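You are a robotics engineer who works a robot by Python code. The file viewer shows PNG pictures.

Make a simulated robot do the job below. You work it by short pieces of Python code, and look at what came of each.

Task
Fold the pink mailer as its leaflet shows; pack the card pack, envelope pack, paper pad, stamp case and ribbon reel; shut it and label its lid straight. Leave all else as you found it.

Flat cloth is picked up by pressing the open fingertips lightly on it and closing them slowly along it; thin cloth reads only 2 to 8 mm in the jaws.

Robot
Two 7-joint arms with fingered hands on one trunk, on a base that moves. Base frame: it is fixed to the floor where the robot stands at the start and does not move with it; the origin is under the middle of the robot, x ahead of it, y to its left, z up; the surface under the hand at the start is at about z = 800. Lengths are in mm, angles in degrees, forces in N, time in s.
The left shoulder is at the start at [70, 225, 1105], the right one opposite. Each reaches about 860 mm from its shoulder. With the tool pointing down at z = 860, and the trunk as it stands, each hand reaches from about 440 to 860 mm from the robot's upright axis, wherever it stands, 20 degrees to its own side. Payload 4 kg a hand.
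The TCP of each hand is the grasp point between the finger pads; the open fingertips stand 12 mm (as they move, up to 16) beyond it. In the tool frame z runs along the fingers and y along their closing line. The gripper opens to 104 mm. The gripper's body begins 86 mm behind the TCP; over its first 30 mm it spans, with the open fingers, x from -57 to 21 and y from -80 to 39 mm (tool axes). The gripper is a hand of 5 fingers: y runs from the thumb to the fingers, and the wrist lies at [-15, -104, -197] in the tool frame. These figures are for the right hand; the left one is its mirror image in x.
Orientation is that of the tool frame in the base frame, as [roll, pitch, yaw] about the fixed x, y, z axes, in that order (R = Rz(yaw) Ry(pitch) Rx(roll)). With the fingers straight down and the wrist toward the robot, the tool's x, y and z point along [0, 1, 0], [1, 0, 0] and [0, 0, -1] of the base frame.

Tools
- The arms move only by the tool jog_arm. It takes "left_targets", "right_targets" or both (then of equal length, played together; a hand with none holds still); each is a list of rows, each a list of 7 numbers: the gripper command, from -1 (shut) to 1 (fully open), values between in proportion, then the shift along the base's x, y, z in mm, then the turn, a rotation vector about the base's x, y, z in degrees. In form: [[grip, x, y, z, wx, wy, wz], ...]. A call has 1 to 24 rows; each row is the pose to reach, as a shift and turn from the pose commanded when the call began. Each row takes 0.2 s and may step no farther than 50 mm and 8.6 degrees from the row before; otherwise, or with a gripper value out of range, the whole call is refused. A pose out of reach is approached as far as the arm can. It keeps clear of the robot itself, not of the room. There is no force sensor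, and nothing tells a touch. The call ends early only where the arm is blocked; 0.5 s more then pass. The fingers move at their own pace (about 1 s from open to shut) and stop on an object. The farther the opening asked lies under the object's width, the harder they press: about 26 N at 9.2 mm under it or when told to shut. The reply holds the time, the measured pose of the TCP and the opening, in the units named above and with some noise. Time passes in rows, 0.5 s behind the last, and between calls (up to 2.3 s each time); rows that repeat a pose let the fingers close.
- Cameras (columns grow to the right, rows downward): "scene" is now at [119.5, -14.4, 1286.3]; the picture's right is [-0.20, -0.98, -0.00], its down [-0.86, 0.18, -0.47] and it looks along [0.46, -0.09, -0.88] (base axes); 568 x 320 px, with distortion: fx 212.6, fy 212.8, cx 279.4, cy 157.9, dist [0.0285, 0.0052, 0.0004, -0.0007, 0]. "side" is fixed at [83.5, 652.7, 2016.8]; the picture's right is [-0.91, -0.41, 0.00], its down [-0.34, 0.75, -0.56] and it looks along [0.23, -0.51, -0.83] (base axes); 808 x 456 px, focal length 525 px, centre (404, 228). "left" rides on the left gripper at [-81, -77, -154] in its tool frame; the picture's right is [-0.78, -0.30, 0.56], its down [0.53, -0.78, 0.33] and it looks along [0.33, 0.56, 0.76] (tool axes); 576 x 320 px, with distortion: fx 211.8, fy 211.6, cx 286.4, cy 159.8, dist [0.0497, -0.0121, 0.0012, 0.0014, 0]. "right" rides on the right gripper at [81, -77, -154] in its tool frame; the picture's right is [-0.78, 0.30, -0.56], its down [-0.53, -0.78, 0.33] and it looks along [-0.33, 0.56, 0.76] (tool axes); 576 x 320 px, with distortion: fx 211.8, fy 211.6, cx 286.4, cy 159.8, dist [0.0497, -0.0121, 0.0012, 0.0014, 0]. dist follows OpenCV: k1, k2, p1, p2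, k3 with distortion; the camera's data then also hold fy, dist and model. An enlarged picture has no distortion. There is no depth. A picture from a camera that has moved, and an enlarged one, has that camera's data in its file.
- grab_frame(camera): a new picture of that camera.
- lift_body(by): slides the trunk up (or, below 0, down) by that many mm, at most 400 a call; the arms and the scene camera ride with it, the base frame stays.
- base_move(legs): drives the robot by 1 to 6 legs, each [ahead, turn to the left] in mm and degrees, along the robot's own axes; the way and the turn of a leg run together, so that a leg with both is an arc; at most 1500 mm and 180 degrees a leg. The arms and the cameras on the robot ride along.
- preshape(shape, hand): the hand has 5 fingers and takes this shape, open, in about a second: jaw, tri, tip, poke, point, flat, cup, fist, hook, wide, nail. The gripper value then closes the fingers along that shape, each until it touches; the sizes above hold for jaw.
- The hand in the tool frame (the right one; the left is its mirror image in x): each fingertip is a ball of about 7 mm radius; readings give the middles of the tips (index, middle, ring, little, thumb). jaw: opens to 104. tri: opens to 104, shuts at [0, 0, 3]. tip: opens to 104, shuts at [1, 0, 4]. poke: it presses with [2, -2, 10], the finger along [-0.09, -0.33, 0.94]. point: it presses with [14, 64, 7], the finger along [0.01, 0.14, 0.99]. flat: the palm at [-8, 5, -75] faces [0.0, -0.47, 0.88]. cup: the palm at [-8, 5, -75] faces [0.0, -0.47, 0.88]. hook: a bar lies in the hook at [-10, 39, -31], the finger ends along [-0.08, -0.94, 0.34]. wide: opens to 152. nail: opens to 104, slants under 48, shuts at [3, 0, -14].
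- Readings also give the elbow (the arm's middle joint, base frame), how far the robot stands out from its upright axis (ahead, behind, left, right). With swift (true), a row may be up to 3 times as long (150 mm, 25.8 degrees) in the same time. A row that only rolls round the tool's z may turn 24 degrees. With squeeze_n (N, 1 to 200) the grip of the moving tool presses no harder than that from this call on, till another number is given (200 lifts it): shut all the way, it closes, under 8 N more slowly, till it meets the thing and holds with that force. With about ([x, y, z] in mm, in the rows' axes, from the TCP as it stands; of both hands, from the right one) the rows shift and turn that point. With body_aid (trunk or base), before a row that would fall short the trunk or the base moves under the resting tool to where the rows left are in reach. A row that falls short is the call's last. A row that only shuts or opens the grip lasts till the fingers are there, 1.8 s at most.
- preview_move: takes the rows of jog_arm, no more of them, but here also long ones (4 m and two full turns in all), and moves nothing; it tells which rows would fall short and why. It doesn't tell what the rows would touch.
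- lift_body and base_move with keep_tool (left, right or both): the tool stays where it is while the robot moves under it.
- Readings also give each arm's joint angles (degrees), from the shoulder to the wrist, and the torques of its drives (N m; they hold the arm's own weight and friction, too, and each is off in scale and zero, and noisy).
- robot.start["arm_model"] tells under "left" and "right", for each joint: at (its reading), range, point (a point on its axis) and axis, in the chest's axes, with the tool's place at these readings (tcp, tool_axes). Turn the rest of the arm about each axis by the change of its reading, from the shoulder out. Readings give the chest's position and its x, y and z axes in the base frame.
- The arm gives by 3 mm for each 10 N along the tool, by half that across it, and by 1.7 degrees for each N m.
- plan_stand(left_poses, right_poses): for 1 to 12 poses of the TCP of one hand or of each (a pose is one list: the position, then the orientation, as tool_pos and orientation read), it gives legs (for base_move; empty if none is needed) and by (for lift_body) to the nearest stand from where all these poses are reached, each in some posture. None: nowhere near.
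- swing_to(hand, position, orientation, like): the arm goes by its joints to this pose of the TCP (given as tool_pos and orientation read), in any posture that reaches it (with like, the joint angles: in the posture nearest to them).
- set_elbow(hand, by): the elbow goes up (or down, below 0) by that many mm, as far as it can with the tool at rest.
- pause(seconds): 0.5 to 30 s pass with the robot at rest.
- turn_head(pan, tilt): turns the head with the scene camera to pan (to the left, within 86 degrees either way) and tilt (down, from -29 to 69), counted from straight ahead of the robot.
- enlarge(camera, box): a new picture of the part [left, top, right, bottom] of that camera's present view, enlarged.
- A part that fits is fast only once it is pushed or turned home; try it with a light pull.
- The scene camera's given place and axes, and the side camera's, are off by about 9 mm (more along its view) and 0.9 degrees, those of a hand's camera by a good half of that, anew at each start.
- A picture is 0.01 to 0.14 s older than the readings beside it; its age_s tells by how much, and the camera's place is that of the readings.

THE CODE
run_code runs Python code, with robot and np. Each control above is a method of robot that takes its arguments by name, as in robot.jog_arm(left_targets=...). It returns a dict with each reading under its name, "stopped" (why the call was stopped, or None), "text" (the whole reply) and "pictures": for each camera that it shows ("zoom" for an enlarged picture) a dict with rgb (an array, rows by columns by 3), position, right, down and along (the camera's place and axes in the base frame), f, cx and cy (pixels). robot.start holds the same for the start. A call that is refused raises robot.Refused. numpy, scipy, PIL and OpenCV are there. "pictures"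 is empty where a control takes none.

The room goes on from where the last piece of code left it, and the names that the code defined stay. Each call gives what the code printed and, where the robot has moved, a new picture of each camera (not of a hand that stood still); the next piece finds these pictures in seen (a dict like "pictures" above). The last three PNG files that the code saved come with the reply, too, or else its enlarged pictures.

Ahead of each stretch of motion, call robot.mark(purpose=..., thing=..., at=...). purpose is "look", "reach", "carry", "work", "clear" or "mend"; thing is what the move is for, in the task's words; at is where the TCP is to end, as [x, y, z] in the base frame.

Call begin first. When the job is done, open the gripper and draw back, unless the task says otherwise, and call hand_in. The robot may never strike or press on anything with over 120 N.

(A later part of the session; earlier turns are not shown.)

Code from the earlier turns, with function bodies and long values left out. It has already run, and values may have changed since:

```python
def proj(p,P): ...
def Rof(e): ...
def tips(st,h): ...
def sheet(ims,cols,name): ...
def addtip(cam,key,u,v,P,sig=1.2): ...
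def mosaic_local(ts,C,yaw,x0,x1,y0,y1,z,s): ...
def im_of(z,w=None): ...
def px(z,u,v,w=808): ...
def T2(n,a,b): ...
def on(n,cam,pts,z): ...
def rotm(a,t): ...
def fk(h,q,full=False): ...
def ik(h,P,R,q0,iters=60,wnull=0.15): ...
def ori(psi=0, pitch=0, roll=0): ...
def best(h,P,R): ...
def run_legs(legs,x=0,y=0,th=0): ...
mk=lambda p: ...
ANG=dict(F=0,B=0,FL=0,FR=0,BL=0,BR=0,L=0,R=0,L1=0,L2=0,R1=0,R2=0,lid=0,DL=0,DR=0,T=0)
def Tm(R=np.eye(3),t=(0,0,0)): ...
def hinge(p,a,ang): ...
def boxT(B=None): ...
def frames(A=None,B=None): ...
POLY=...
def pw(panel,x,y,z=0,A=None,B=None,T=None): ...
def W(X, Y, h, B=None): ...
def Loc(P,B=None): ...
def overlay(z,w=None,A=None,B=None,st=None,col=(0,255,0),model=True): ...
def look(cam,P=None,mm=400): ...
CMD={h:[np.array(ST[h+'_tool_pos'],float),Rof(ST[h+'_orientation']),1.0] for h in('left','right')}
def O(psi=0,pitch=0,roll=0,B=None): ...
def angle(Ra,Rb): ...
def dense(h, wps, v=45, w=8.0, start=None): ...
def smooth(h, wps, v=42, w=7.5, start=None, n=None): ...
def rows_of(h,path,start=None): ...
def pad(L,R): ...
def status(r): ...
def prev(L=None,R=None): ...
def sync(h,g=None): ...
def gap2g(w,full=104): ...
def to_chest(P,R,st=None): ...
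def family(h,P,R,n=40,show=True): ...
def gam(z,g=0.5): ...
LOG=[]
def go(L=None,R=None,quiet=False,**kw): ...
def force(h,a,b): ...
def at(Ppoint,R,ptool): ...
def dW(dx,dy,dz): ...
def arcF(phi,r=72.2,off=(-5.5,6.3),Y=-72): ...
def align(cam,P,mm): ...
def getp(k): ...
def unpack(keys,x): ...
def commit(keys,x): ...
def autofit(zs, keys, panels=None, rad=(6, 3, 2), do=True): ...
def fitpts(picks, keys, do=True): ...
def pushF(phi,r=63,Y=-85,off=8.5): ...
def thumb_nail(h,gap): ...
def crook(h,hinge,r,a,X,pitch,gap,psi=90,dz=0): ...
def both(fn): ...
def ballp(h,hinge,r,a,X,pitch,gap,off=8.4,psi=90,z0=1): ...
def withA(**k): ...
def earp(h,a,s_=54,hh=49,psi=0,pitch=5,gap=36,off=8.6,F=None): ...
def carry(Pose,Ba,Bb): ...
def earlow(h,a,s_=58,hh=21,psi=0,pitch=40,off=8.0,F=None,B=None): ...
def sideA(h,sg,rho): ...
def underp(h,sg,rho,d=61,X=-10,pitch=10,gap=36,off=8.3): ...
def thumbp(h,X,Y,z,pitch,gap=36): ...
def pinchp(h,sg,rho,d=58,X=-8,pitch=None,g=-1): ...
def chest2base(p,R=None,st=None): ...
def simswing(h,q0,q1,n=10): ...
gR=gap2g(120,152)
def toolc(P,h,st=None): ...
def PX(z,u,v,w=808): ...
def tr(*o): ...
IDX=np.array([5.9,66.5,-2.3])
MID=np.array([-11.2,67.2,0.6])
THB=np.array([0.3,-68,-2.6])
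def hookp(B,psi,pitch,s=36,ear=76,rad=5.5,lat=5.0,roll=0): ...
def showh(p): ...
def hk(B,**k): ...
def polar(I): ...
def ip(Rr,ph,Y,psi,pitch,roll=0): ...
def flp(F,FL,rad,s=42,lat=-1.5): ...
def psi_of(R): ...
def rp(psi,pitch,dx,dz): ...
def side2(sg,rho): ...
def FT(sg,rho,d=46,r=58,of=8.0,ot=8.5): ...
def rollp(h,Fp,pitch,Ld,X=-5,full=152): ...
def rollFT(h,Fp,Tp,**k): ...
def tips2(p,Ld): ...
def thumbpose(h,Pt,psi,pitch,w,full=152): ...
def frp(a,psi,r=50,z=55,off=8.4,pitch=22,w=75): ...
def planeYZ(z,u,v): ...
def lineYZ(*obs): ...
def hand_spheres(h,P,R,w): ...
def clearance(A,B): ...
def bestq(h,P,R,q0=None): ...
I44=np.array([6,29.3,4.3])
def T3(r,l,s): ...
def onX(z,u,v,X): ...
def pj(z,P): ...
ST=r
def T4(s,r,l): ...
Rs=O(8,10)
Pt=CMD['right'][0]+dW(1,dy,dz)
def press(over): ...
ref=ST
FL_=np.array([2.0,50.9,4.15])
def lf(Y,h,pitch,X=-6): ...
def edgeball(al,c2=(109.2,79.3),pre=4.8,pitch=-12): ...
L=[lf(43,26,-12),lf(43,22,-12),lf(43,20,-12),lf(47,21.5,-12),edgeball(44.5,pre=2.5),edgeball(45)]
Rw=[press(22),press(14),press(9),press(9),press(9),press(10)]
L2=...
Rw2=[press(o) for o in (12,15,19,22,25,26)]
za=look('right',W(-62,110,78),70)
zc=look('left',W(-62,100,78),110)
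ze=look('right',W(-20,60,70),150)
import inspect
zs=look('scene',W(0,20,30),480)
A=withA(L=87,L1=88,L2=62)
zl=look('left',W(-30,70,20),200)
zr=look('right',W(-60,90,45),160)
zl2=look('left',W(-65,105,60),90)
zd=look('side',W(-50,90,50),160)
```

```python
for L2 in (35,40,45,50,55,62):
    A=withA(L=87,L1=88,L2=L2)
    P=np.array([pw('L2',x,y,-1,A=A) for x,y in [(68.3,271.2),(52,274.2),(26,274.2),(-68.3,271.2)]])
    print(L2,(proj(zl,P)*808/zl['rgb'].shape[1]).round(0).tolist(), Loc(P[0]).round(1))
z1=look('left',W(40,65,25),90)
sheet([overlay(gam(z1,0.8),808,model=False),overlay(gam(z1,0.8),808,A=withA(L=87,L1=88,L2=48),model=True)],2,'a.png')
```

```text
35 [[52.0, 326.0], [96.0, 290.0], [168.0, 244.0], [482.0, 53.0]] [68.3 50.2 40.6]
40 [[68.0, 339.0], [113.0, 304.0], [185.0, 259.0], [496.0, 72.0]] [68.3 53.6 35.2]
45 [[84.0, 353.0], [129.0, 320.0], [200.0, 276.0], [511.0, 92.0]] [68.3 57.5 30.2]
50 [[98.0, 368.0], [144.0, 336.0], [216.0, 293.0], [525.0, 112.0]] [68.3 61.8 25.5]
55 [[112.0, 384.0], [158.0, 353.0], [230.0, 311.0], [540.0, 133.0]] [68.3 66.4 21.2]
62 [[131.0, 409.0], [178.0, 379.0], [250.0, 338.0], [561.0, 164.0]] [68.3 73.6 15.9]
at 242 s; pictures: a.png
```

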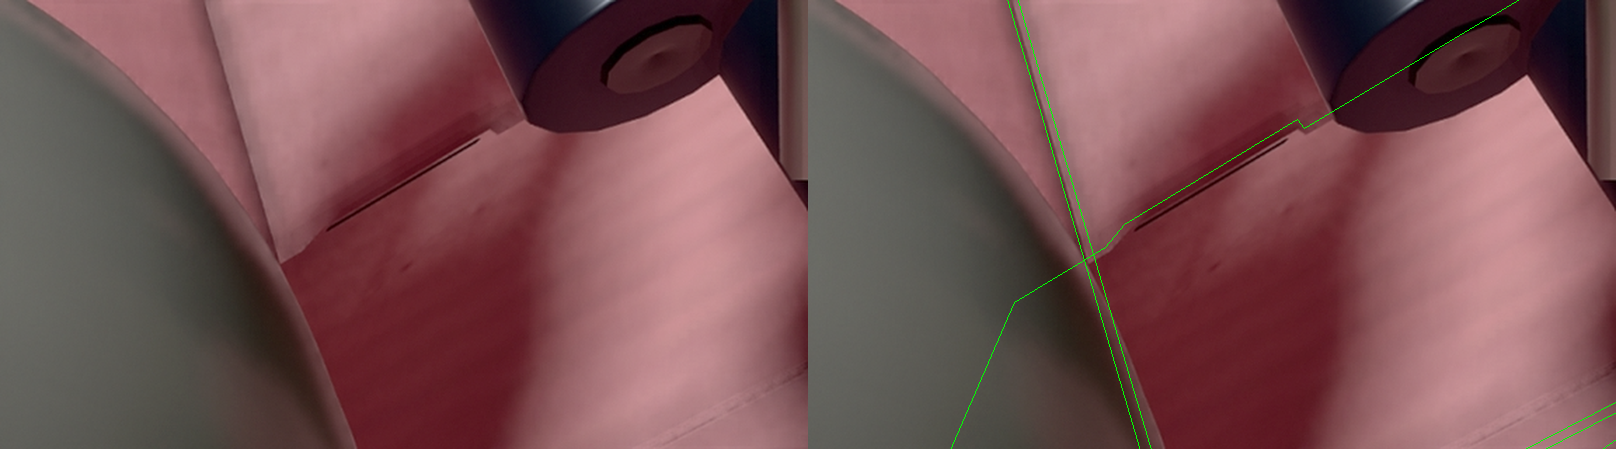

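```python
ANG['L']=87; ANG['L1']=85; ANG['L2']=52
z1=look('scene',W(45,-122,60),130); z2=look('side',W(45,-122,60),130)
sheet([overlay(z,808,model=m) for z in (z1,z2) for m in (False,True)],2,'a.png')
def arcL(a,d=50,ty=131,pitch=-4):
    # finger on the inner wall's face, a = angle from upright
    a_=np.radians(a); F=np.array([109.5-d*np.sin(a_)-8.2*np.cos(a_),76-d*np.cos(a_)+8.2*np.sin(a_)])
    Ld=(ty-F[0])/np.cos(np.radians(pitch)); R=O(-90,pitch); w=Ld-15
    return [at(W(-5,F[0],F[1]),R,np.array([0,Ld/2,4.0])),R,gap2g(max(w,0),152)]
for a in (52,40,28,16,6,0):
    p=arcL(a); print(a,Loc(p[0]).round(1),round((p[2]+1)*76,1),clearance(hand_spheres('left',p[0],p[1],(p[2]+1)*76),hand_spheres('right',np.array(ST['right_tool_pos']),Rof(ST['right_orientation']),44)))
print(IDX,MID,THB,I44,gR, Loc(Pt))
for i,l in enumerate(LOG[-30:]): print(i,l['time_s'],Loc(l['left_tool_pos']).round(1),l['left_finger_gap'],Loc(l['right_tool_pos']).round(1),l['right_finger_gap'],l['right_orientation'])
```

```text
52 [-5.  97.7 58. ] 51.1 (np.float64(20.6), 7, 27)
40 [ -5.  100.8  49.1] 45.1 (np.float64(19.2), 52, 19)
28 [ -5.  104.6  41.5] 37.3 (np.float64(18.9), 52, 19)
16 [ -5.  109.1  35.7] 28.3 (np.float64(19.9), 52, 19)
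6 [ -5.  113.3  32.3] 20.0 (np.float64(21.0), 52, 18)
0 [ -5.  115.9  31. ] 14.8 (np.float64(21.1), 52, 10)
[ 5.9 66.5 -2.3] [-11.2  67.2   0.6] [  0.3 -68.   -2.6] [ 6.  29.3  4.3] 0.5789473684210527 [-83.48 101.2   88.45]
0 189.7 [-16.8  18.8  10.9] 107.0 [  86.9 -102.2   72.8] 119.4 [-159.2, -0.4, 47.0]
1 191.6 [-16.4  17.2  10.6] 108.4 [  65.5 -100.7   80.8] 119.3 [-161.1, -0.4, 51.2]
2 193.1 [-16.6  17.3  10.6] 108.4 [   2.7 -107.    96.6] 119.0 [-166.1, -0.3, 58.4]
3 194.1 [-16.9  17.4  10.6] 108.4 [ -22.1 -106.6   92.8] 118.8 [-166.9, -0.5, 61.2]
4 196.8 [-51.6  65.1 100.6] 90.5 [ -18.5 -103.4   92.9] 119.5 [-167.1, -0.4, 60.9]
5 198.7 [-20.9  48.9  70.1] 88.8 [ -25.5 -103.7   91.8] 118.5 [-166.7, -0.3, 61.0]
6 200.7 [-20.3  51.1  69.4] 87.8 [ -31.7 -111.5   65.6] 119.4 [172.6, -0.3, 68.1]
7 203.7 [  1.1 230.4  56.9] 54.8 [ -32.  -111.5   65.5] 121.7 [172.6, -0.3, 68.2]
8 205.5 [ -4.5 128.4  85.2] 54.8 [ -31.8 -121.4   66.1] 119.9 [172.4, -0.2, 78.3]
9 207.5 [-7.2 80.5 72.3] 56.1 [ -31.8 -121.5   65.9] 120.6 [172.4, -0.2, 78.3]
10 209.8 [-6.4 94.5 36.6] 29.5 [ -31.7 -122.4   66.5] 121.2 [172.4, -0.2, 78.3]
11 211.9 [-5.2 97.7 34.4] 17.5 [ -31.7 -121.9   66.6] 120.3 [172.4, -0.2, 78.3]
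12 212.9 [-5.2 99.6 30.3] 15.4 [ -32.4 -121.5   66. ] 120.9 [172.6, 0.0, 78.2]
13 213.9 [-4.6 97.9 28.9] 14.2 [ -34.  -121.5   64.8] 120.3 [172.7, -0.1, 78.3]
14 217.3 [-6.3 98.5 35.5] 22.7 [ -81.6 -143.2   74.2] 74.6 [157.8, 0.1, 137.1]
15 220.0 [-6.3 98.8 35.4] 22.2 [-86.1  94.9  98.4] 43.2 [172.0, 0.0, 97.3]
16 221.2 [-8.3 98.2 34.3] 22.2 [-84.7 100.   85. ] 44.4 [169.7, -0.8, 97.2]
17 222.4 [-7.8 97.8 35.6] 22.2 [-85.3  99.4  83.7] 43.9 [168.6, -1.4, 97.5]
18 223.4 [ -9.7 104.3  34.4] 14.7 [-86.1  97.9  85.4] 42.5 [168.5, -1.3, 97.4]
19 224.3 [ -8.3 106.7  32.7] 14.5 [-85.5  98.1  83.8] 44.0 [169.2, -0.9, 97.3]
20 225.8 [ -7.  108.6  34.3] 14.4 [-84.6  98.4  85.8] 42.8 [170.4, -0.6, 97.3]
21 226.6 [ -7.7 107.   32.1] 14.6 [-86.3  99.6  83.8] 44.6 [168.7, -1.1, 97.6]
22 228.5 [ -6.6 106.   32. ] 24.6 [-85.7  99.4  91.8] 42.2 [171.9, -0.1, 97.3]
23 230.7 [ -6.8 111.2  27. ] 13.9 [-91.2 -31.8 121.6] 58.8 [166.1, 0.1, 118.0]
24 232.0 [ -6.3 111.9  19.8] 15.8 [-90.6 -31.7 121.1] 58.8 [166.1, 0.1, 118.1]
25 232.9 [ -6.  112.4  19.6] 20.5 [-90.3 -32.  120.8] 58.8 [166.2, 0.1, 118.1]
26 234.8 [ -5.9 112.5  19.7] 20.0 [-84.1  98.   91.4] 42.6 [170.1, 0.0, 103.1]
27 236.8 [-2.4 91.1 25.5] 91.5 [-82.9 100.   87. ] 43.6 [169.0, -0.2, 103.0]
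28 239.6 [-7.1 94.3 44.9] 86.8 [-85.3  99.3  83.6] 40.9 [166.0, -1.1, 102.9]
29 242.5 [-4.8 83.  79.4] 86.8 [-85.3 102.5  83.1] 44.4 [166.7, -1.0, 103.1]
at 242 s; pictures: a.png
```

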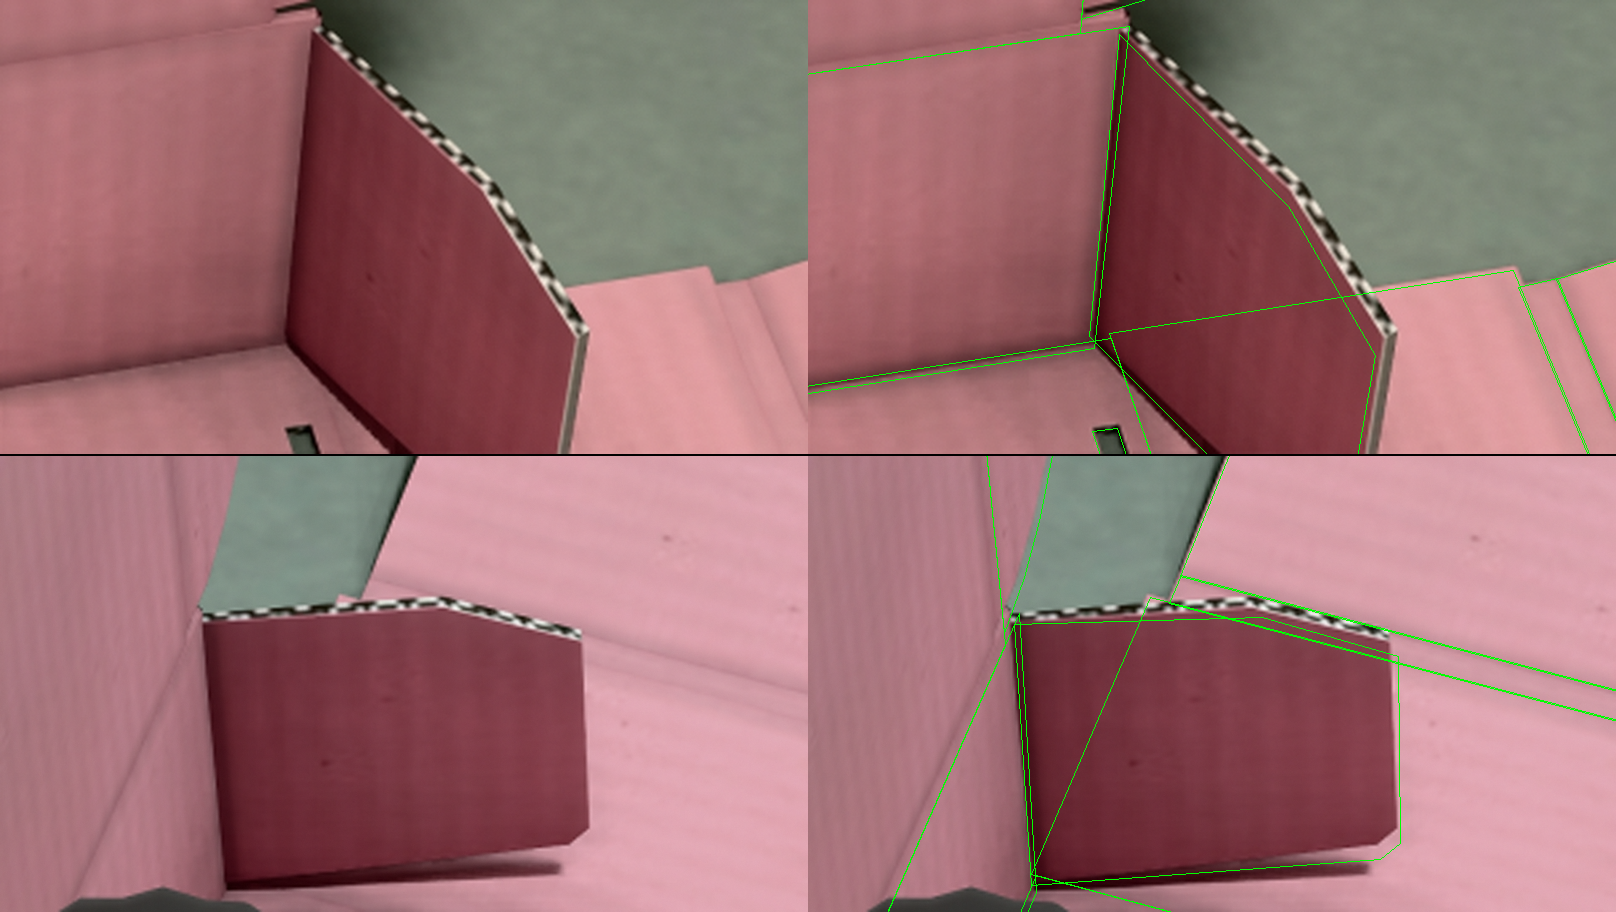

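```python
for a,b in [((486,188),(442,146)),((320,28),(205,156)),((583,329),(581,178))]:
    P,e=tr((z1,*a),(z2,*b)); print(Loc(P).round(1),e)
robot.mark(purpose='mend',thing='left inner wall of the mailer: tabs into the slots',at=W(-5,113,29).round().tolist())
wps=[arcL(a) for a in (52,40,28,16,6)]
Lp=smooth('left',wps,v=14)
home=[W(-5,113,29),O(-90,-6),-1]
Lp+= [[W(-5,113,30),O(-90,-6),gap2g(8,152)],home,home]
r=prev(Lp,None)
ref=dict(ST)
if not any('short' in k for k in r): go(Lp,None,squeeze_n=200)
print(Loc(ST['left_tool_pos']).round(1),ST['left_finger_gap'],[Loc(p).round(1).tolist() for p in tips(ST,'left')],force('left',ref,ST)[0].round(1),force('right',ref,ST)[0].round(1))
zs=look('scene',W(0,20,30),480); zd=look('side',W(-50,90,50),200); zl=look('left',W(-40,110,50),200); zr=look('right',W(-60,100,45),160)
sheet([overlay(gam(z,0.7),808,model=False) for z in (zs,zd,zl,zr)],2,'a.png')
```

```text
[  41.7 -130.1   75.5] [0.1585706540708453, 0.15857065407077398]
[  81.8 -113.8   74.3] [0.4044141911781914, 0.40441419117813077]
[  17.5 -140.1   66.1] [0.21584629443291029, 0.21584629443307188]
every row is in reach
left fingertips at the last pose, as now bent (base frame): [[331.0, -176.0, 820.0], [348.0, -174.0, 820.0], [364.0, -174.0, 824.0], [380.0, -174.0, 840.0], [329.0, -73.0, 832.0]]
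left loc [ -4.5 112.9  31.3] err [ 0.5 -0.1  2.3] dang 0.6 gap 34.4 wide q [59, 44, -76, 101, 81, -58, -28] elb [-129.  475.  263.]
   index [-11.6  88.   24.9] middle [ 6.9 86.8 25.2] thumb [ -4.7 134.1  30.1]
right loc [-85.4 102.   83. ] err [-1.9  4.7 20.6] dang 3.6 gap 44.0 wide q [53, 14, -88, 122, 6, -94, 78] elb [-222. -242.  194.]
   index [-56.5 112.3  86.3] middle [-55.   95.5  86. ] thumb [-114.1   97.6   73.1]
t 244.3 chest [-158.4, -181.2, 1186.5] stopped None
[ -4.5 112.9  31.3] 34.4 [[-11.6, 88.0, 24.9], [6.9, 86.8, 25.2], [22.5, 88.3, 28.5], [37.3, 88.7, 41.9], [-4.7, 134.1, 30.1]] [-0.9 -4.6  4.8] [ 0.3 -0.1 -0.4]
at 246 s; pictures: scene, left, side, a.png
```

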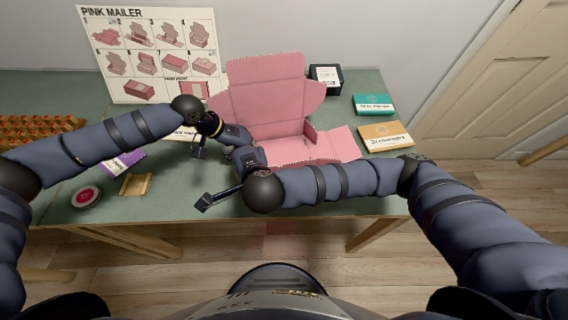

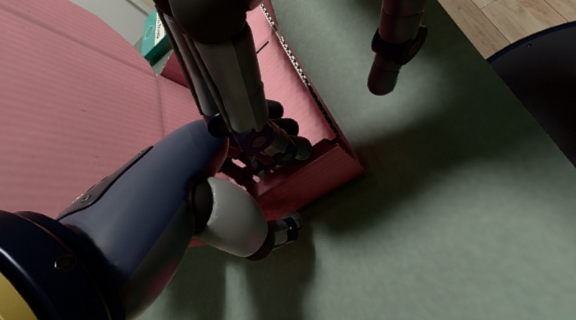

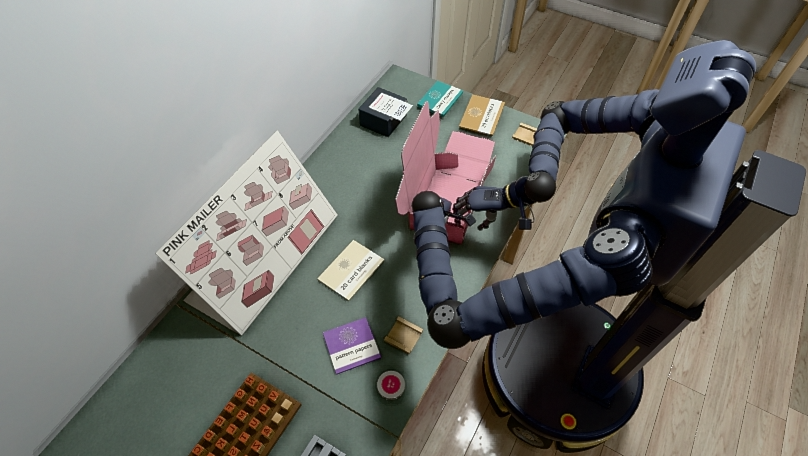

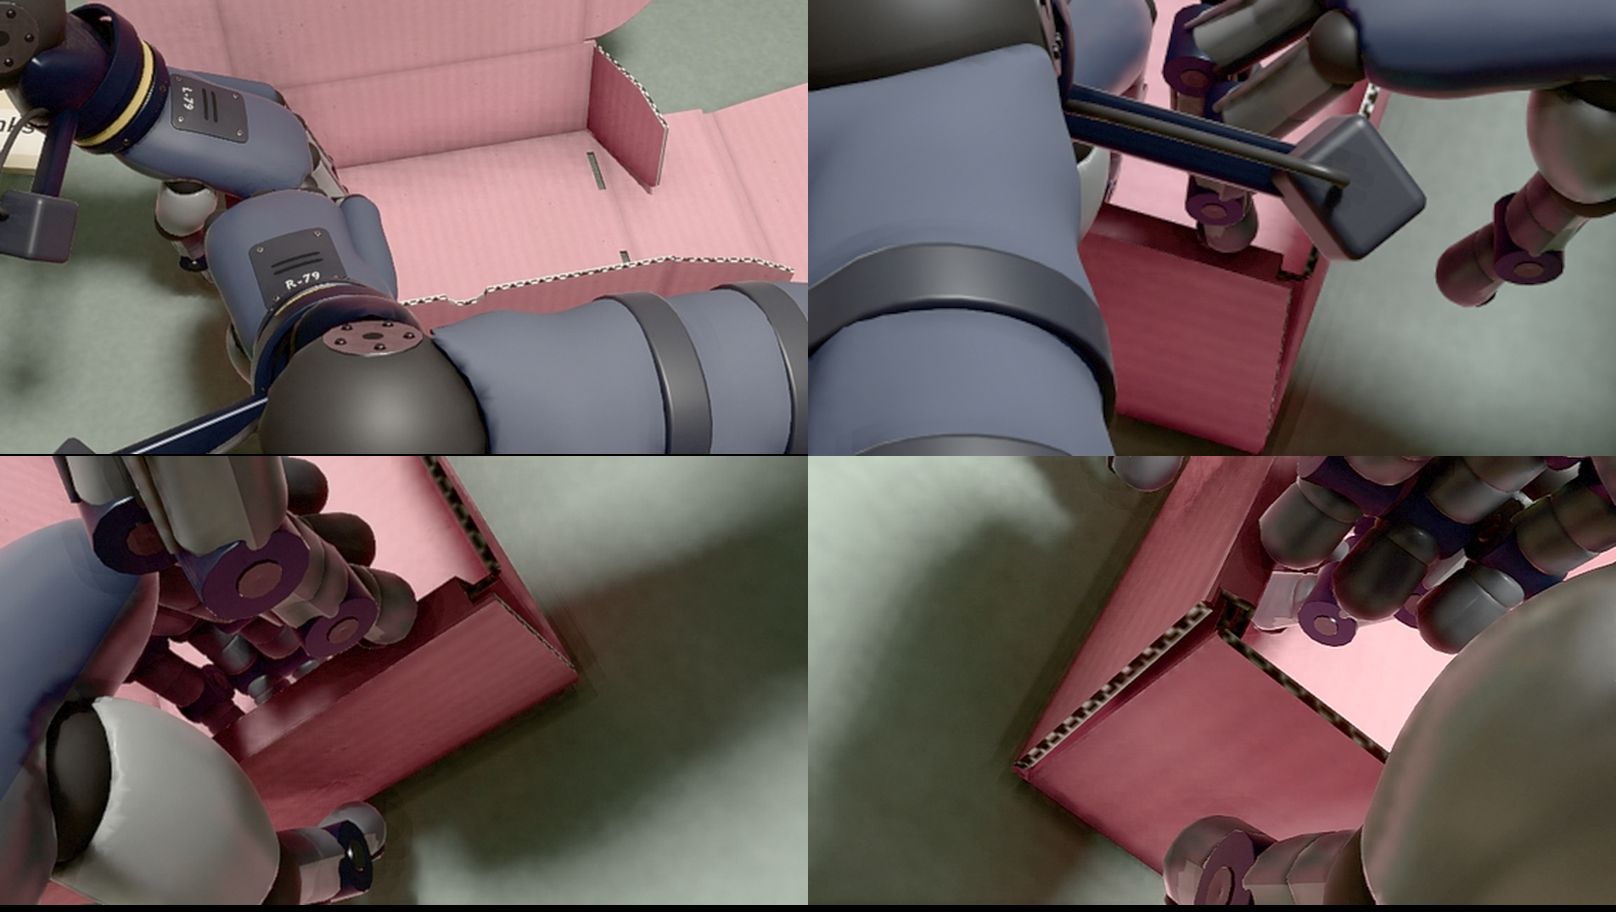

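```python
r=robot.grab_frame(camera='left'); print(r['text'][:1500])
```

```text
taken
at 248 s; pictures: none, as the robot has not moved
```

```python
ST=robot.pause(seconds=0.5); status(ST)
print([Loc(p).round(1).tolist() for p in tips(ST,'left')],force('left',ref,ST)[0].round(1),force('right',ref,ST)[0].round(1))
zs=look('scene',W(-10,100,50),200); zl=look('left',W(-20,110,50),200); zr=look('right',W(-60,100,45),160)
sheet([overlay(gam(z,0.7),808,st=ST,model=False) for z in (zs,zl,zr)],2,'a.png')
```

```text
left loc [ -4.3 113.1  31.1] err [0.7 0.1 2.1] dang 0.6 gap 35.1 wide q [59, 44, -76, 101, 81, -58, -28] elb [-129.  475.  263.]
   index [-11.3  88.2  24.7] middle [ 6.7 88.6 25.5] thumb [ -5.4 133.1  30.9]
right loc [-84.8 102.4  83.3] err [-1.3  5.1 20.9] dang 3.6 gap 43.5 wide q [54, 14, -88, 122, 6, -94, 78] elb [-222. -243.  195.]
   index [-56.2 113.2  86.2] middle [-54.5  95.9  86.3] thumb [-113.6   98.1   73.4]
t 250.8 chest [-158.1, -181.0, 1186.5] stopped None
[[-11.3, 88.2, 24.7], [6.7, 88.6, 25.5], [22.8, 88.6, 28.3], [37.3, 89.8, 41.4], [-5.4, 133.1, 30.9]] [-0.3 -5.2  3.8] [ 2.4  1.1 -1. ]
at 252 s; pictures: scene, side, a.png
```

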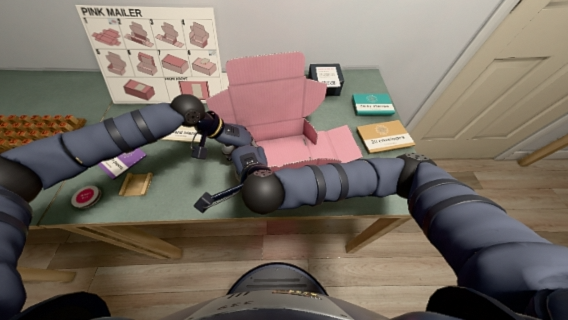

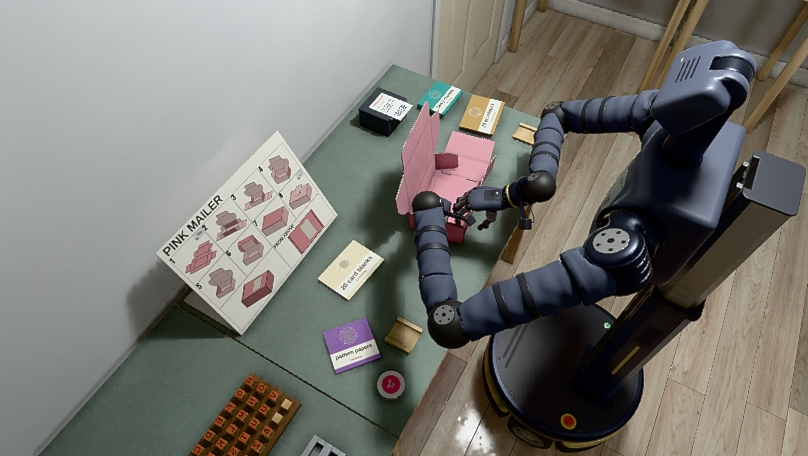

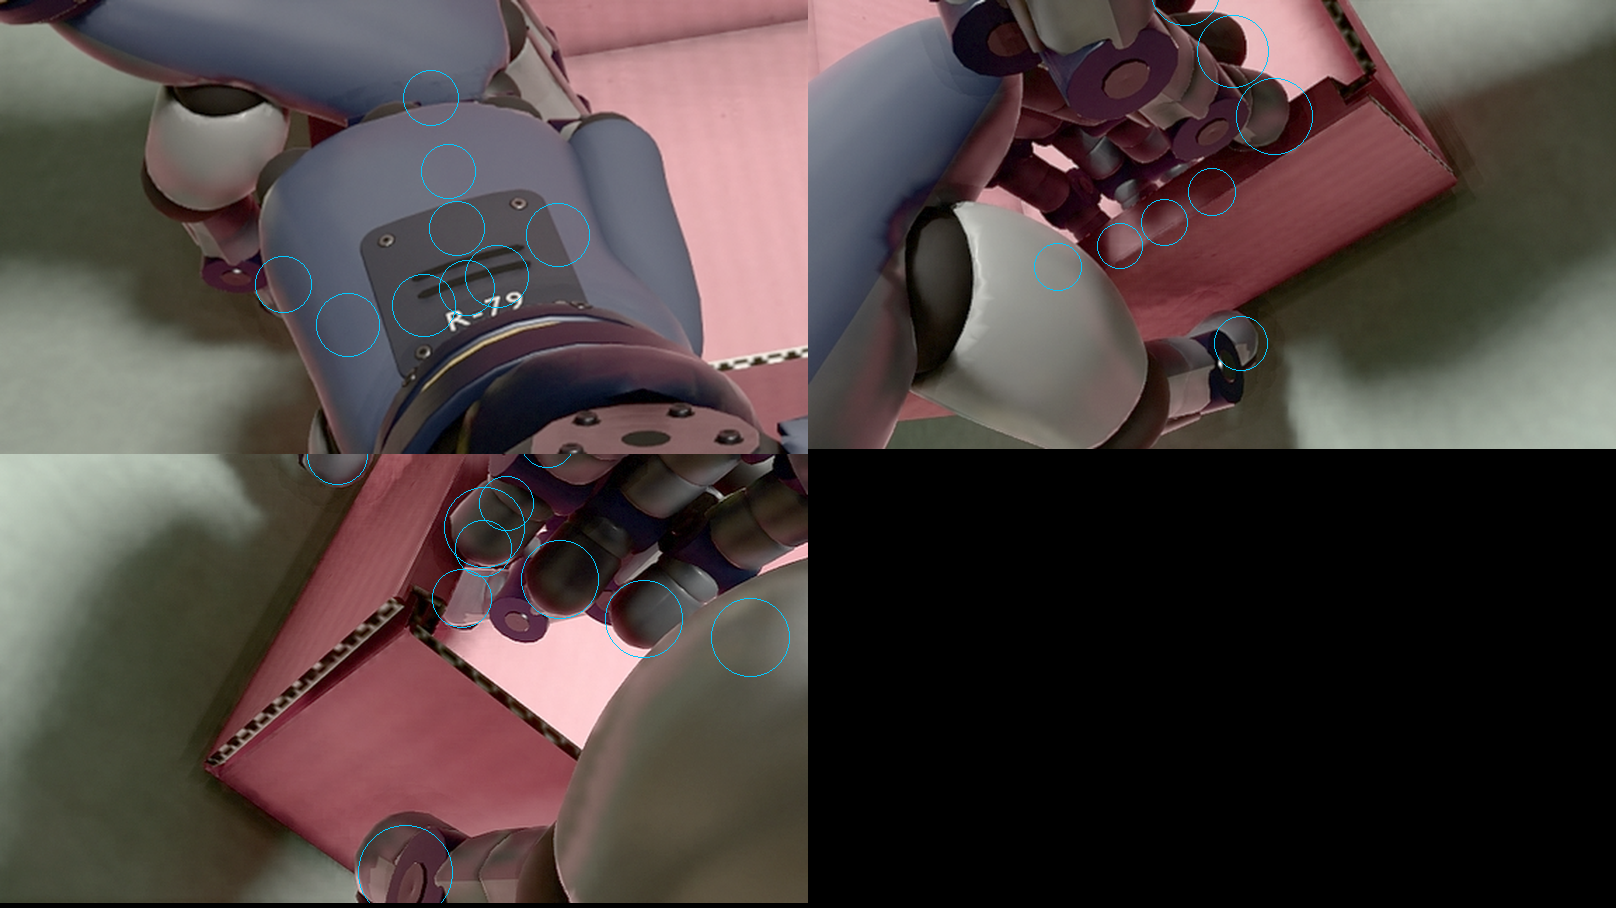

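```python
robot.mark(purpose='mend',thing='left inner wall of the mailer: tabs into the slots',at=W(-5,113,29).round().tolist())
Rp=[press(18),press(9),press(7),press(7),press(7),press(7),press(7)]
Lp=[[W(-5,113,30),O(-90,-6),gap2g(30,152)],[W(-5,113,30),O(-90,-6),gap2g(26,152)],[W(-5,113,30),O(-90,-6),gap2g(14,152)],home,home,home,home]
go(Lp,Rp,squeeze_n=200)
print([Loc(p).round(1).tolist() for p in tips(ST,'left')],force('left',ref,ST)[0].round(1),force('right',ref,ST)[0].round(1))
zd=look('side',W(-50,90,50),200); zl=look('left',W(-40,110,50),200); zr=look('right',W(-60,100,45),160)
sheet([overlay(gam(z,0.7),808,model=False) for z in (zd,zl,zr)],2,'a.png')
```

```text
left loc [ -2.6 112.3  28.3] err [ 2.4 -0.7 -0.7] dang 0.3 gap 29.5 wide q [59, 43, -76, 101, 81, -58, -28] elb [-129.  473.  262.]
   index [-9.2 91.3 21.8] middle [ 8.8 91.1 22.4] thumb [ -3.2 129.   28.1]
right loc [-83.3 100.3  84.7] err [0.2 0.2 3.3] dang 0.5 gap 43.2 wide q [55, 12, -87, 122, 10, -96, 77] elb [-215. -236.  200.]
   index [-56.6 110.   85.8] middle [-52.9  93.8  86.4] thumb [-112.5   95.8   76.3]
t 254.6 chest [-153.5, -181.0, 1186.9] stopped None
[[-9.2, 91.3, 21.8], [8.8, 91.1, 22.4], [24.3, 88.9, 25.9], [39.3, 91.6, 38.7], [-3.2, 129.0, 28.1]] [-0.2 -4.   1.6] [  3.8   0.2 -31.6]
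at 255 s; pictures: scene, left, side, a.png
```

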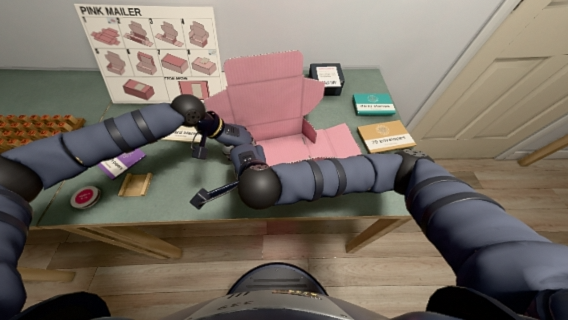

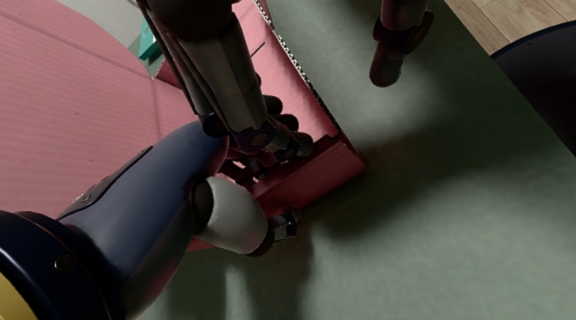

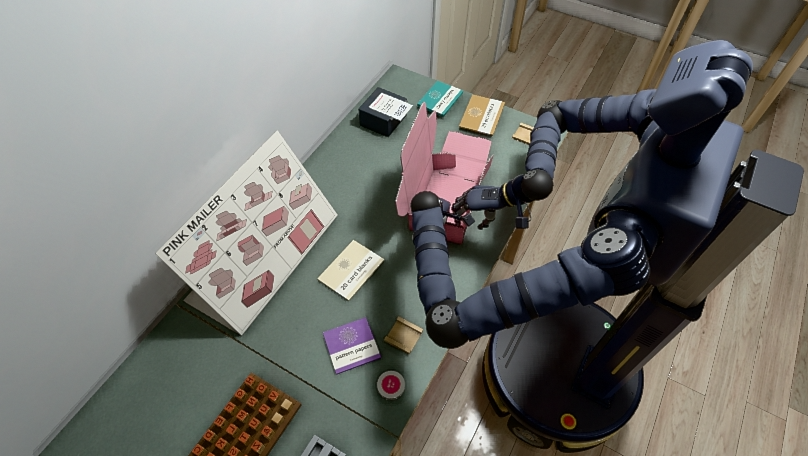

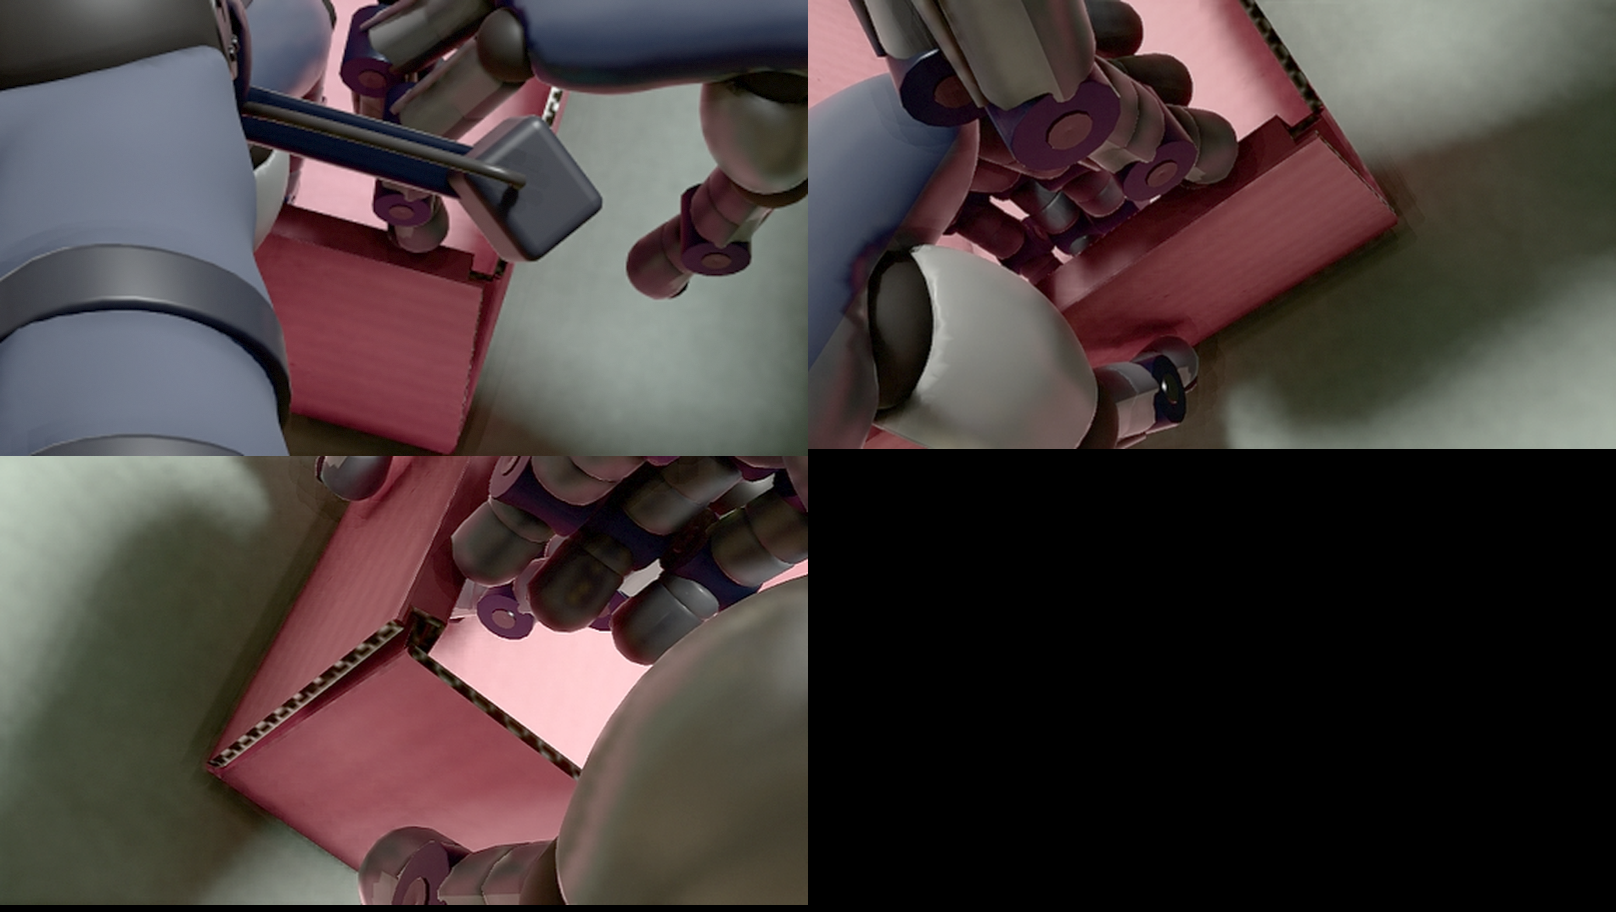

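```python
A=withA(L=88,L1=85,L2=85)
zl=look('left',W(-3,120,28),70); zr=look('right',W(-3,120,28),90); zl2=look('left',W(-40,110,50),200); zr2=look('right',W(-60,100,45),160)
sheet([overlay(gam(zl,0.6),808,A=A,st=ST,model=False),overlay(gam(zr,0.6),808,A=A,st=ST,model=False),overlay(gam(zl2,0.7),808,A=A,st=ST),overlay(gam(zr2,0.7),808,A=A,st=ST)],2,'a.png')
print(ST['text'])
```

```text
time_s: 254.6
left_tool_pos: [335.5, -125.5, 828.8]
left_orientation: [-174.2, -0.2, 4.7]
left_finger_gap: 29.5
left_shape: wide
left_fingertips: [[-6.6, 21.5, 4.3], [11.4, 21.7, 3.8], [26.9, 23.5, 0.1], [42.0, 19.6, -12.3], [-0.5, -16.6, 1.9]]
left_joint angles: [59.3, 43.4, -76.0, 101.0, 80.9, -58.2, -27.9]
left_joint torques: [13.25, 3.77, 5.92, 1.15, -0.22, -0.06, 0.04]
left_elbow: [180.3, 223.4, 1062.1]
right_tool_pos: [256.1, -144.0, 885.2]
right_orientation: [169.5, 0.0, 102.8]
right_finger_gap: 43.2
right_shape: wide
right_fingertips: [[5.8, 27.5, 4.0], [-10.8, 29.0, 3.6], [-28.1, 29.8, 0.3], [-42.6, 30.6, -12.4], [-0.3, -30.6, 2.9]]
right_joint angles: [54.8, 12.4, -86.6, 121.7, 10.2, -95.6, 77.1]
right_joint torques: [10.93, -0.74, 3.87, 2.08, -0.11, -0.55, -0.12]
right_elbow: [151.8, -489.6, 1000.3]
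left joints allow a turn about the tool's z of: [160.0, -60.0]
right joints allow a turn about the tool's z of: [30.0, -250.0]
trunk travel left (down, up): [-682.0, 258.0]
robot x, y, heading: [-156.4, -181.3, -6.2]
stands out: [548.0, 270.0, 511.0, 340.0]
chest position: [-153.5, -181.0, 1186.9]
chest axes: [[0.9942, -0.1073, 0.0004], [0.1073, 0.9942, 0.0002], [-0.0004, -0.0002, 1.0]]
head pan, tilt: [-0.1, 57.0]
at 255 s; pictures: a.png
```

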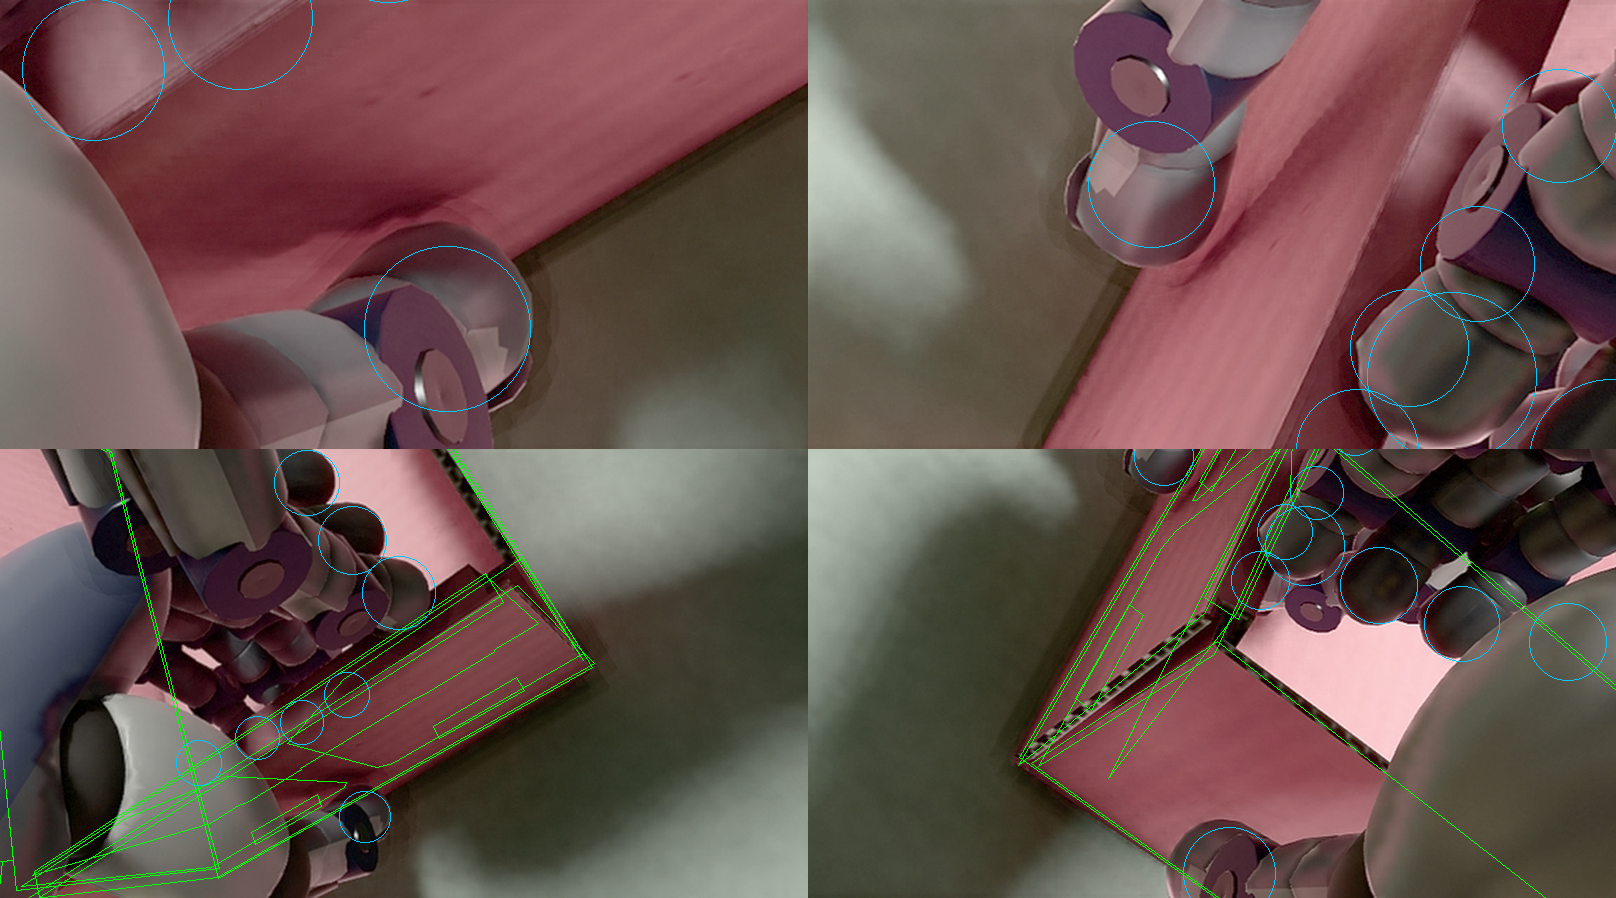

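```python
def idxw(w): return np.array([5.9,w/2+6.7,np.interp(w,[0,90,104,120,152],[4,4,2.5,-2.3,-15])])
def thbw(w): return np.array([0.3,-(w/2+7.8),np.interp(w,[0,90,104,120,152],[3,2.6,2,-2.6,-15])])
def hookw(B,ear,s,rad,lat,psi,pitch,w):
    A=withA(B=B,BR=ear); R=O(psi,pitch); I=pw('BR',147-0.066*s+rad,-113-s,lat-1,A=A)
    return [at(I,R,idxw(w)),R,gap2g(w,152)]
ANG['B']=84; ANG['BR']=67.5
print(Loc(pw('BR',144,-158.2,-1)).round(1),Loc(pw('BR',147,-113,-1)).round(1),Loc(pw('BR',144,-158.2,3)).round(1))
def show(p):
    w=(p[2]+1)*76; print(Loc(p[0]).round(1),'idx',Loc(p[0]+p[1]@idxw(w)).round(1),'thb',Loc(p[0]+p[1]@thbw(w)).round(1))
pre=hookw(84,67.5,35,14,-1,-10,5,130); hold=hookw(89.5,70,35,1,-1,-10,5,116)
show(pre); show(hold)
robot.mark(purpose='reach',thing='back wall of the mailer, by its right ear',at=pre[0].round().tolist())
p0=CMD['right']
Rp=smooth('right',[[p0[0]+dW(-4,-12,26),O(6,10),gap2g(55,152)],[W(-45,-20,118),O(0,8),gap2g(105,152)],[pre[0]+dW(-6,10,22),O(-9,6),gap2g(130,152)],pre],v=40)
Rp+=[pre]
r=prev(None,Rp)
LS=hand_spheres('left',np.array(ST['left_tool_pos']),Rof(ST['left_orientation']),25)
print([clearance(LS,hand_spheres('right',p[0],p[1],(p[2]+1)*76))[0] for p in Rp])
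for p in Rp: show(p)
```

```text
[  40.1 -130.3   74.8] [  81.9 -113.    73.4] [  38.5 -126.6   74.9]
[ -19.5 -120.8   75.9] idx [  51.3 -127.3   88.4] thb [ -91.4 -107.8   76. ]
[ -22.  -120.5   66. ] idx [  42.4 -125.9   72.8] thb [ -86.7 -108.8   61.7]
every row is in reach
right fingertips at the last pose, as now bent (base frame): [[366.0, -356.0, 875.0], [366.0, -373.0, 875.0], [365.0, -390.0, 879.0], [363.0, -405.0, 891.0], [308.0, -356.0, 871.0]]
[np.float64(20.2), np.float64(11.6), np.float64(40.0), np.float64(80.3), np.float64(121.2), np.float64(142.8), np.float64(137.5), np.float64(137.5)]
[-87.3  82.8 109.1] idx [-51.7  92.2 111.4] thb [-123.3   79.6  100.1]
[-76.1  51.3 114.5] idx [-32.2  60.  117.6] thb [-120.4   48.9  104.6]
[-57.5  12.1 117.3] idx [ -5.3  19.5 121.3] thb [-110.    11.   106.9]
[-43.4 -26.  117.9] idx [ 16.3 -20.7 124.4] thb [-103.8  -25.   108.3]
[-35.5 -66.7 113.3] idx [ 29.1 -65.5 122.6] thb [-101.1  -61.6  106.8]
[ -28.4 -102.6  102.7] idx [  40.8 -106.   115.2] thb [-98.9 -92.6 100. ]
[ -19.5 -120.8   75.9] idx [  51.3 -127.3   88.4] thb [ -91.4 -107.8   76. ]
[ -19.5 -120.8   75.9] idx [  51.3 -127.3   88.4] thb [ -91.4 -107.8   76. ]
at 255 s; pictures: scene, side
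```

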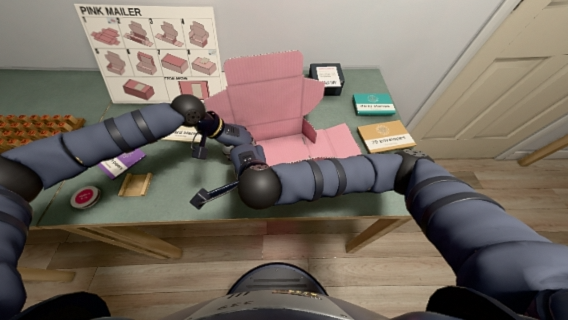

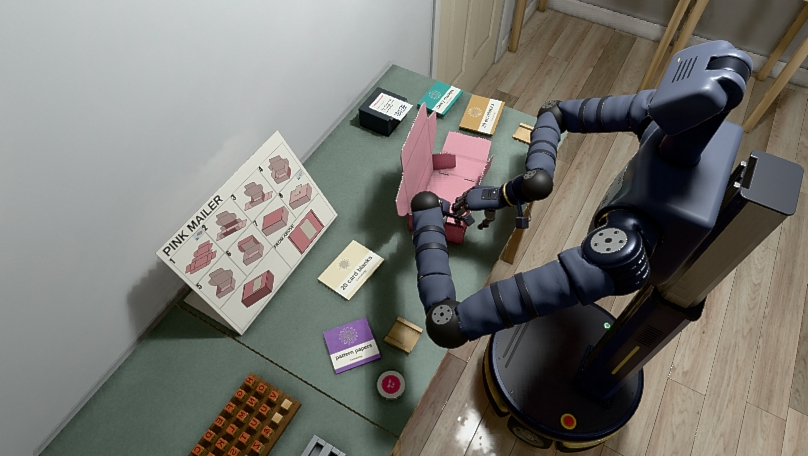

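```python
pre=hookw(84,67.5,35,14,-1,-14,5,132); hold=hookw(89.5,70,35,1,-1,-14,5,117)
show(pre); show(hold)
Rp=smooth('right',[[p0[0]+dW(-8,-12,26),O(6,10),gap2g(50,152)],[W(-52,-20,118),O(-1,8),gap2g(102,152)],[pre[0]+dW(-6,10,22),O(-12,6),gap2g(132,152)],pre],v=40)
print([clearance(LS,hand_spheres('right',p[0],p[1],(p[2]+1)*76))[0] for p in Rp])
go(None,Rp)
print([Loc(p).round(1).tolist() for p in tips(ST,'left')],ST['left_finger_gap'],force('left',ref,ST)[0].round(1))
zs=look('scene',W(45,-125,75),110); zr=look('right',W(45,-125,75),110); zd=look('side',W(45,-125,75),110); z4=look('scene',W(-10,100,35),170)
sheet([overlay(gam(z,0.8),808,st=ST,model=m) for z,m in ((zs,True),(zr,True),(zd,True),(z4,False))],2,'a.png')
```

```text
[ -19.8 -115.7   75. ] idx [  51.3 -127.3   88.4] thb [-91.6 -97.4  75.8]
[ -22.  -116.    65.7] idx [  42.4 -125.9   72.8] thb [-86.1 -99.6  61.6]
[np.float64(26.5), np.float64(17.5), np.float64(40.3), np.float64(79.8), np.float64(115.7), np.float64(133.6), np.float64(127.2)]
left loc [ -2.2 112.7  29.3] err [ 2.8 -0.3  0.3] dang 0.3 gap 15.5 wide q [59, 43, -76, 101, 81, -58, -28] elb [-127.  473.  264.]
   index [-8.1 97.  23.3] middle [ 8.6 97.2 24. ] thumb [ -2.9 124.1  29.6]
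right loc [ -18.  -115.9   75.2] err [ 1.7 -0.2  0.2] dang 0.1 gap 124.2 wide q [53, 40, -72, 120, 21, -87, 76] elb [-292. -367.  232.]
   index [  49.7 -126.2   83.5] middle [  49.1 -143.9   85.8] thumb [-88.6 -96.9  74. ]
t 256.6 chest [-153.6, -180.6, 1187.1] stopped None
[[-8.1, 97.0, 23.3], [8.6, 97.2, 24.0], [25.3, 97.8, 28.3], [39.7, 101.1, 40.2], [-2.9, 124.1, 29.6]] 15.5 [ 0.1 -0.8  0.9]
at 257 s; pictures: scene, right, left, side, a.png
```

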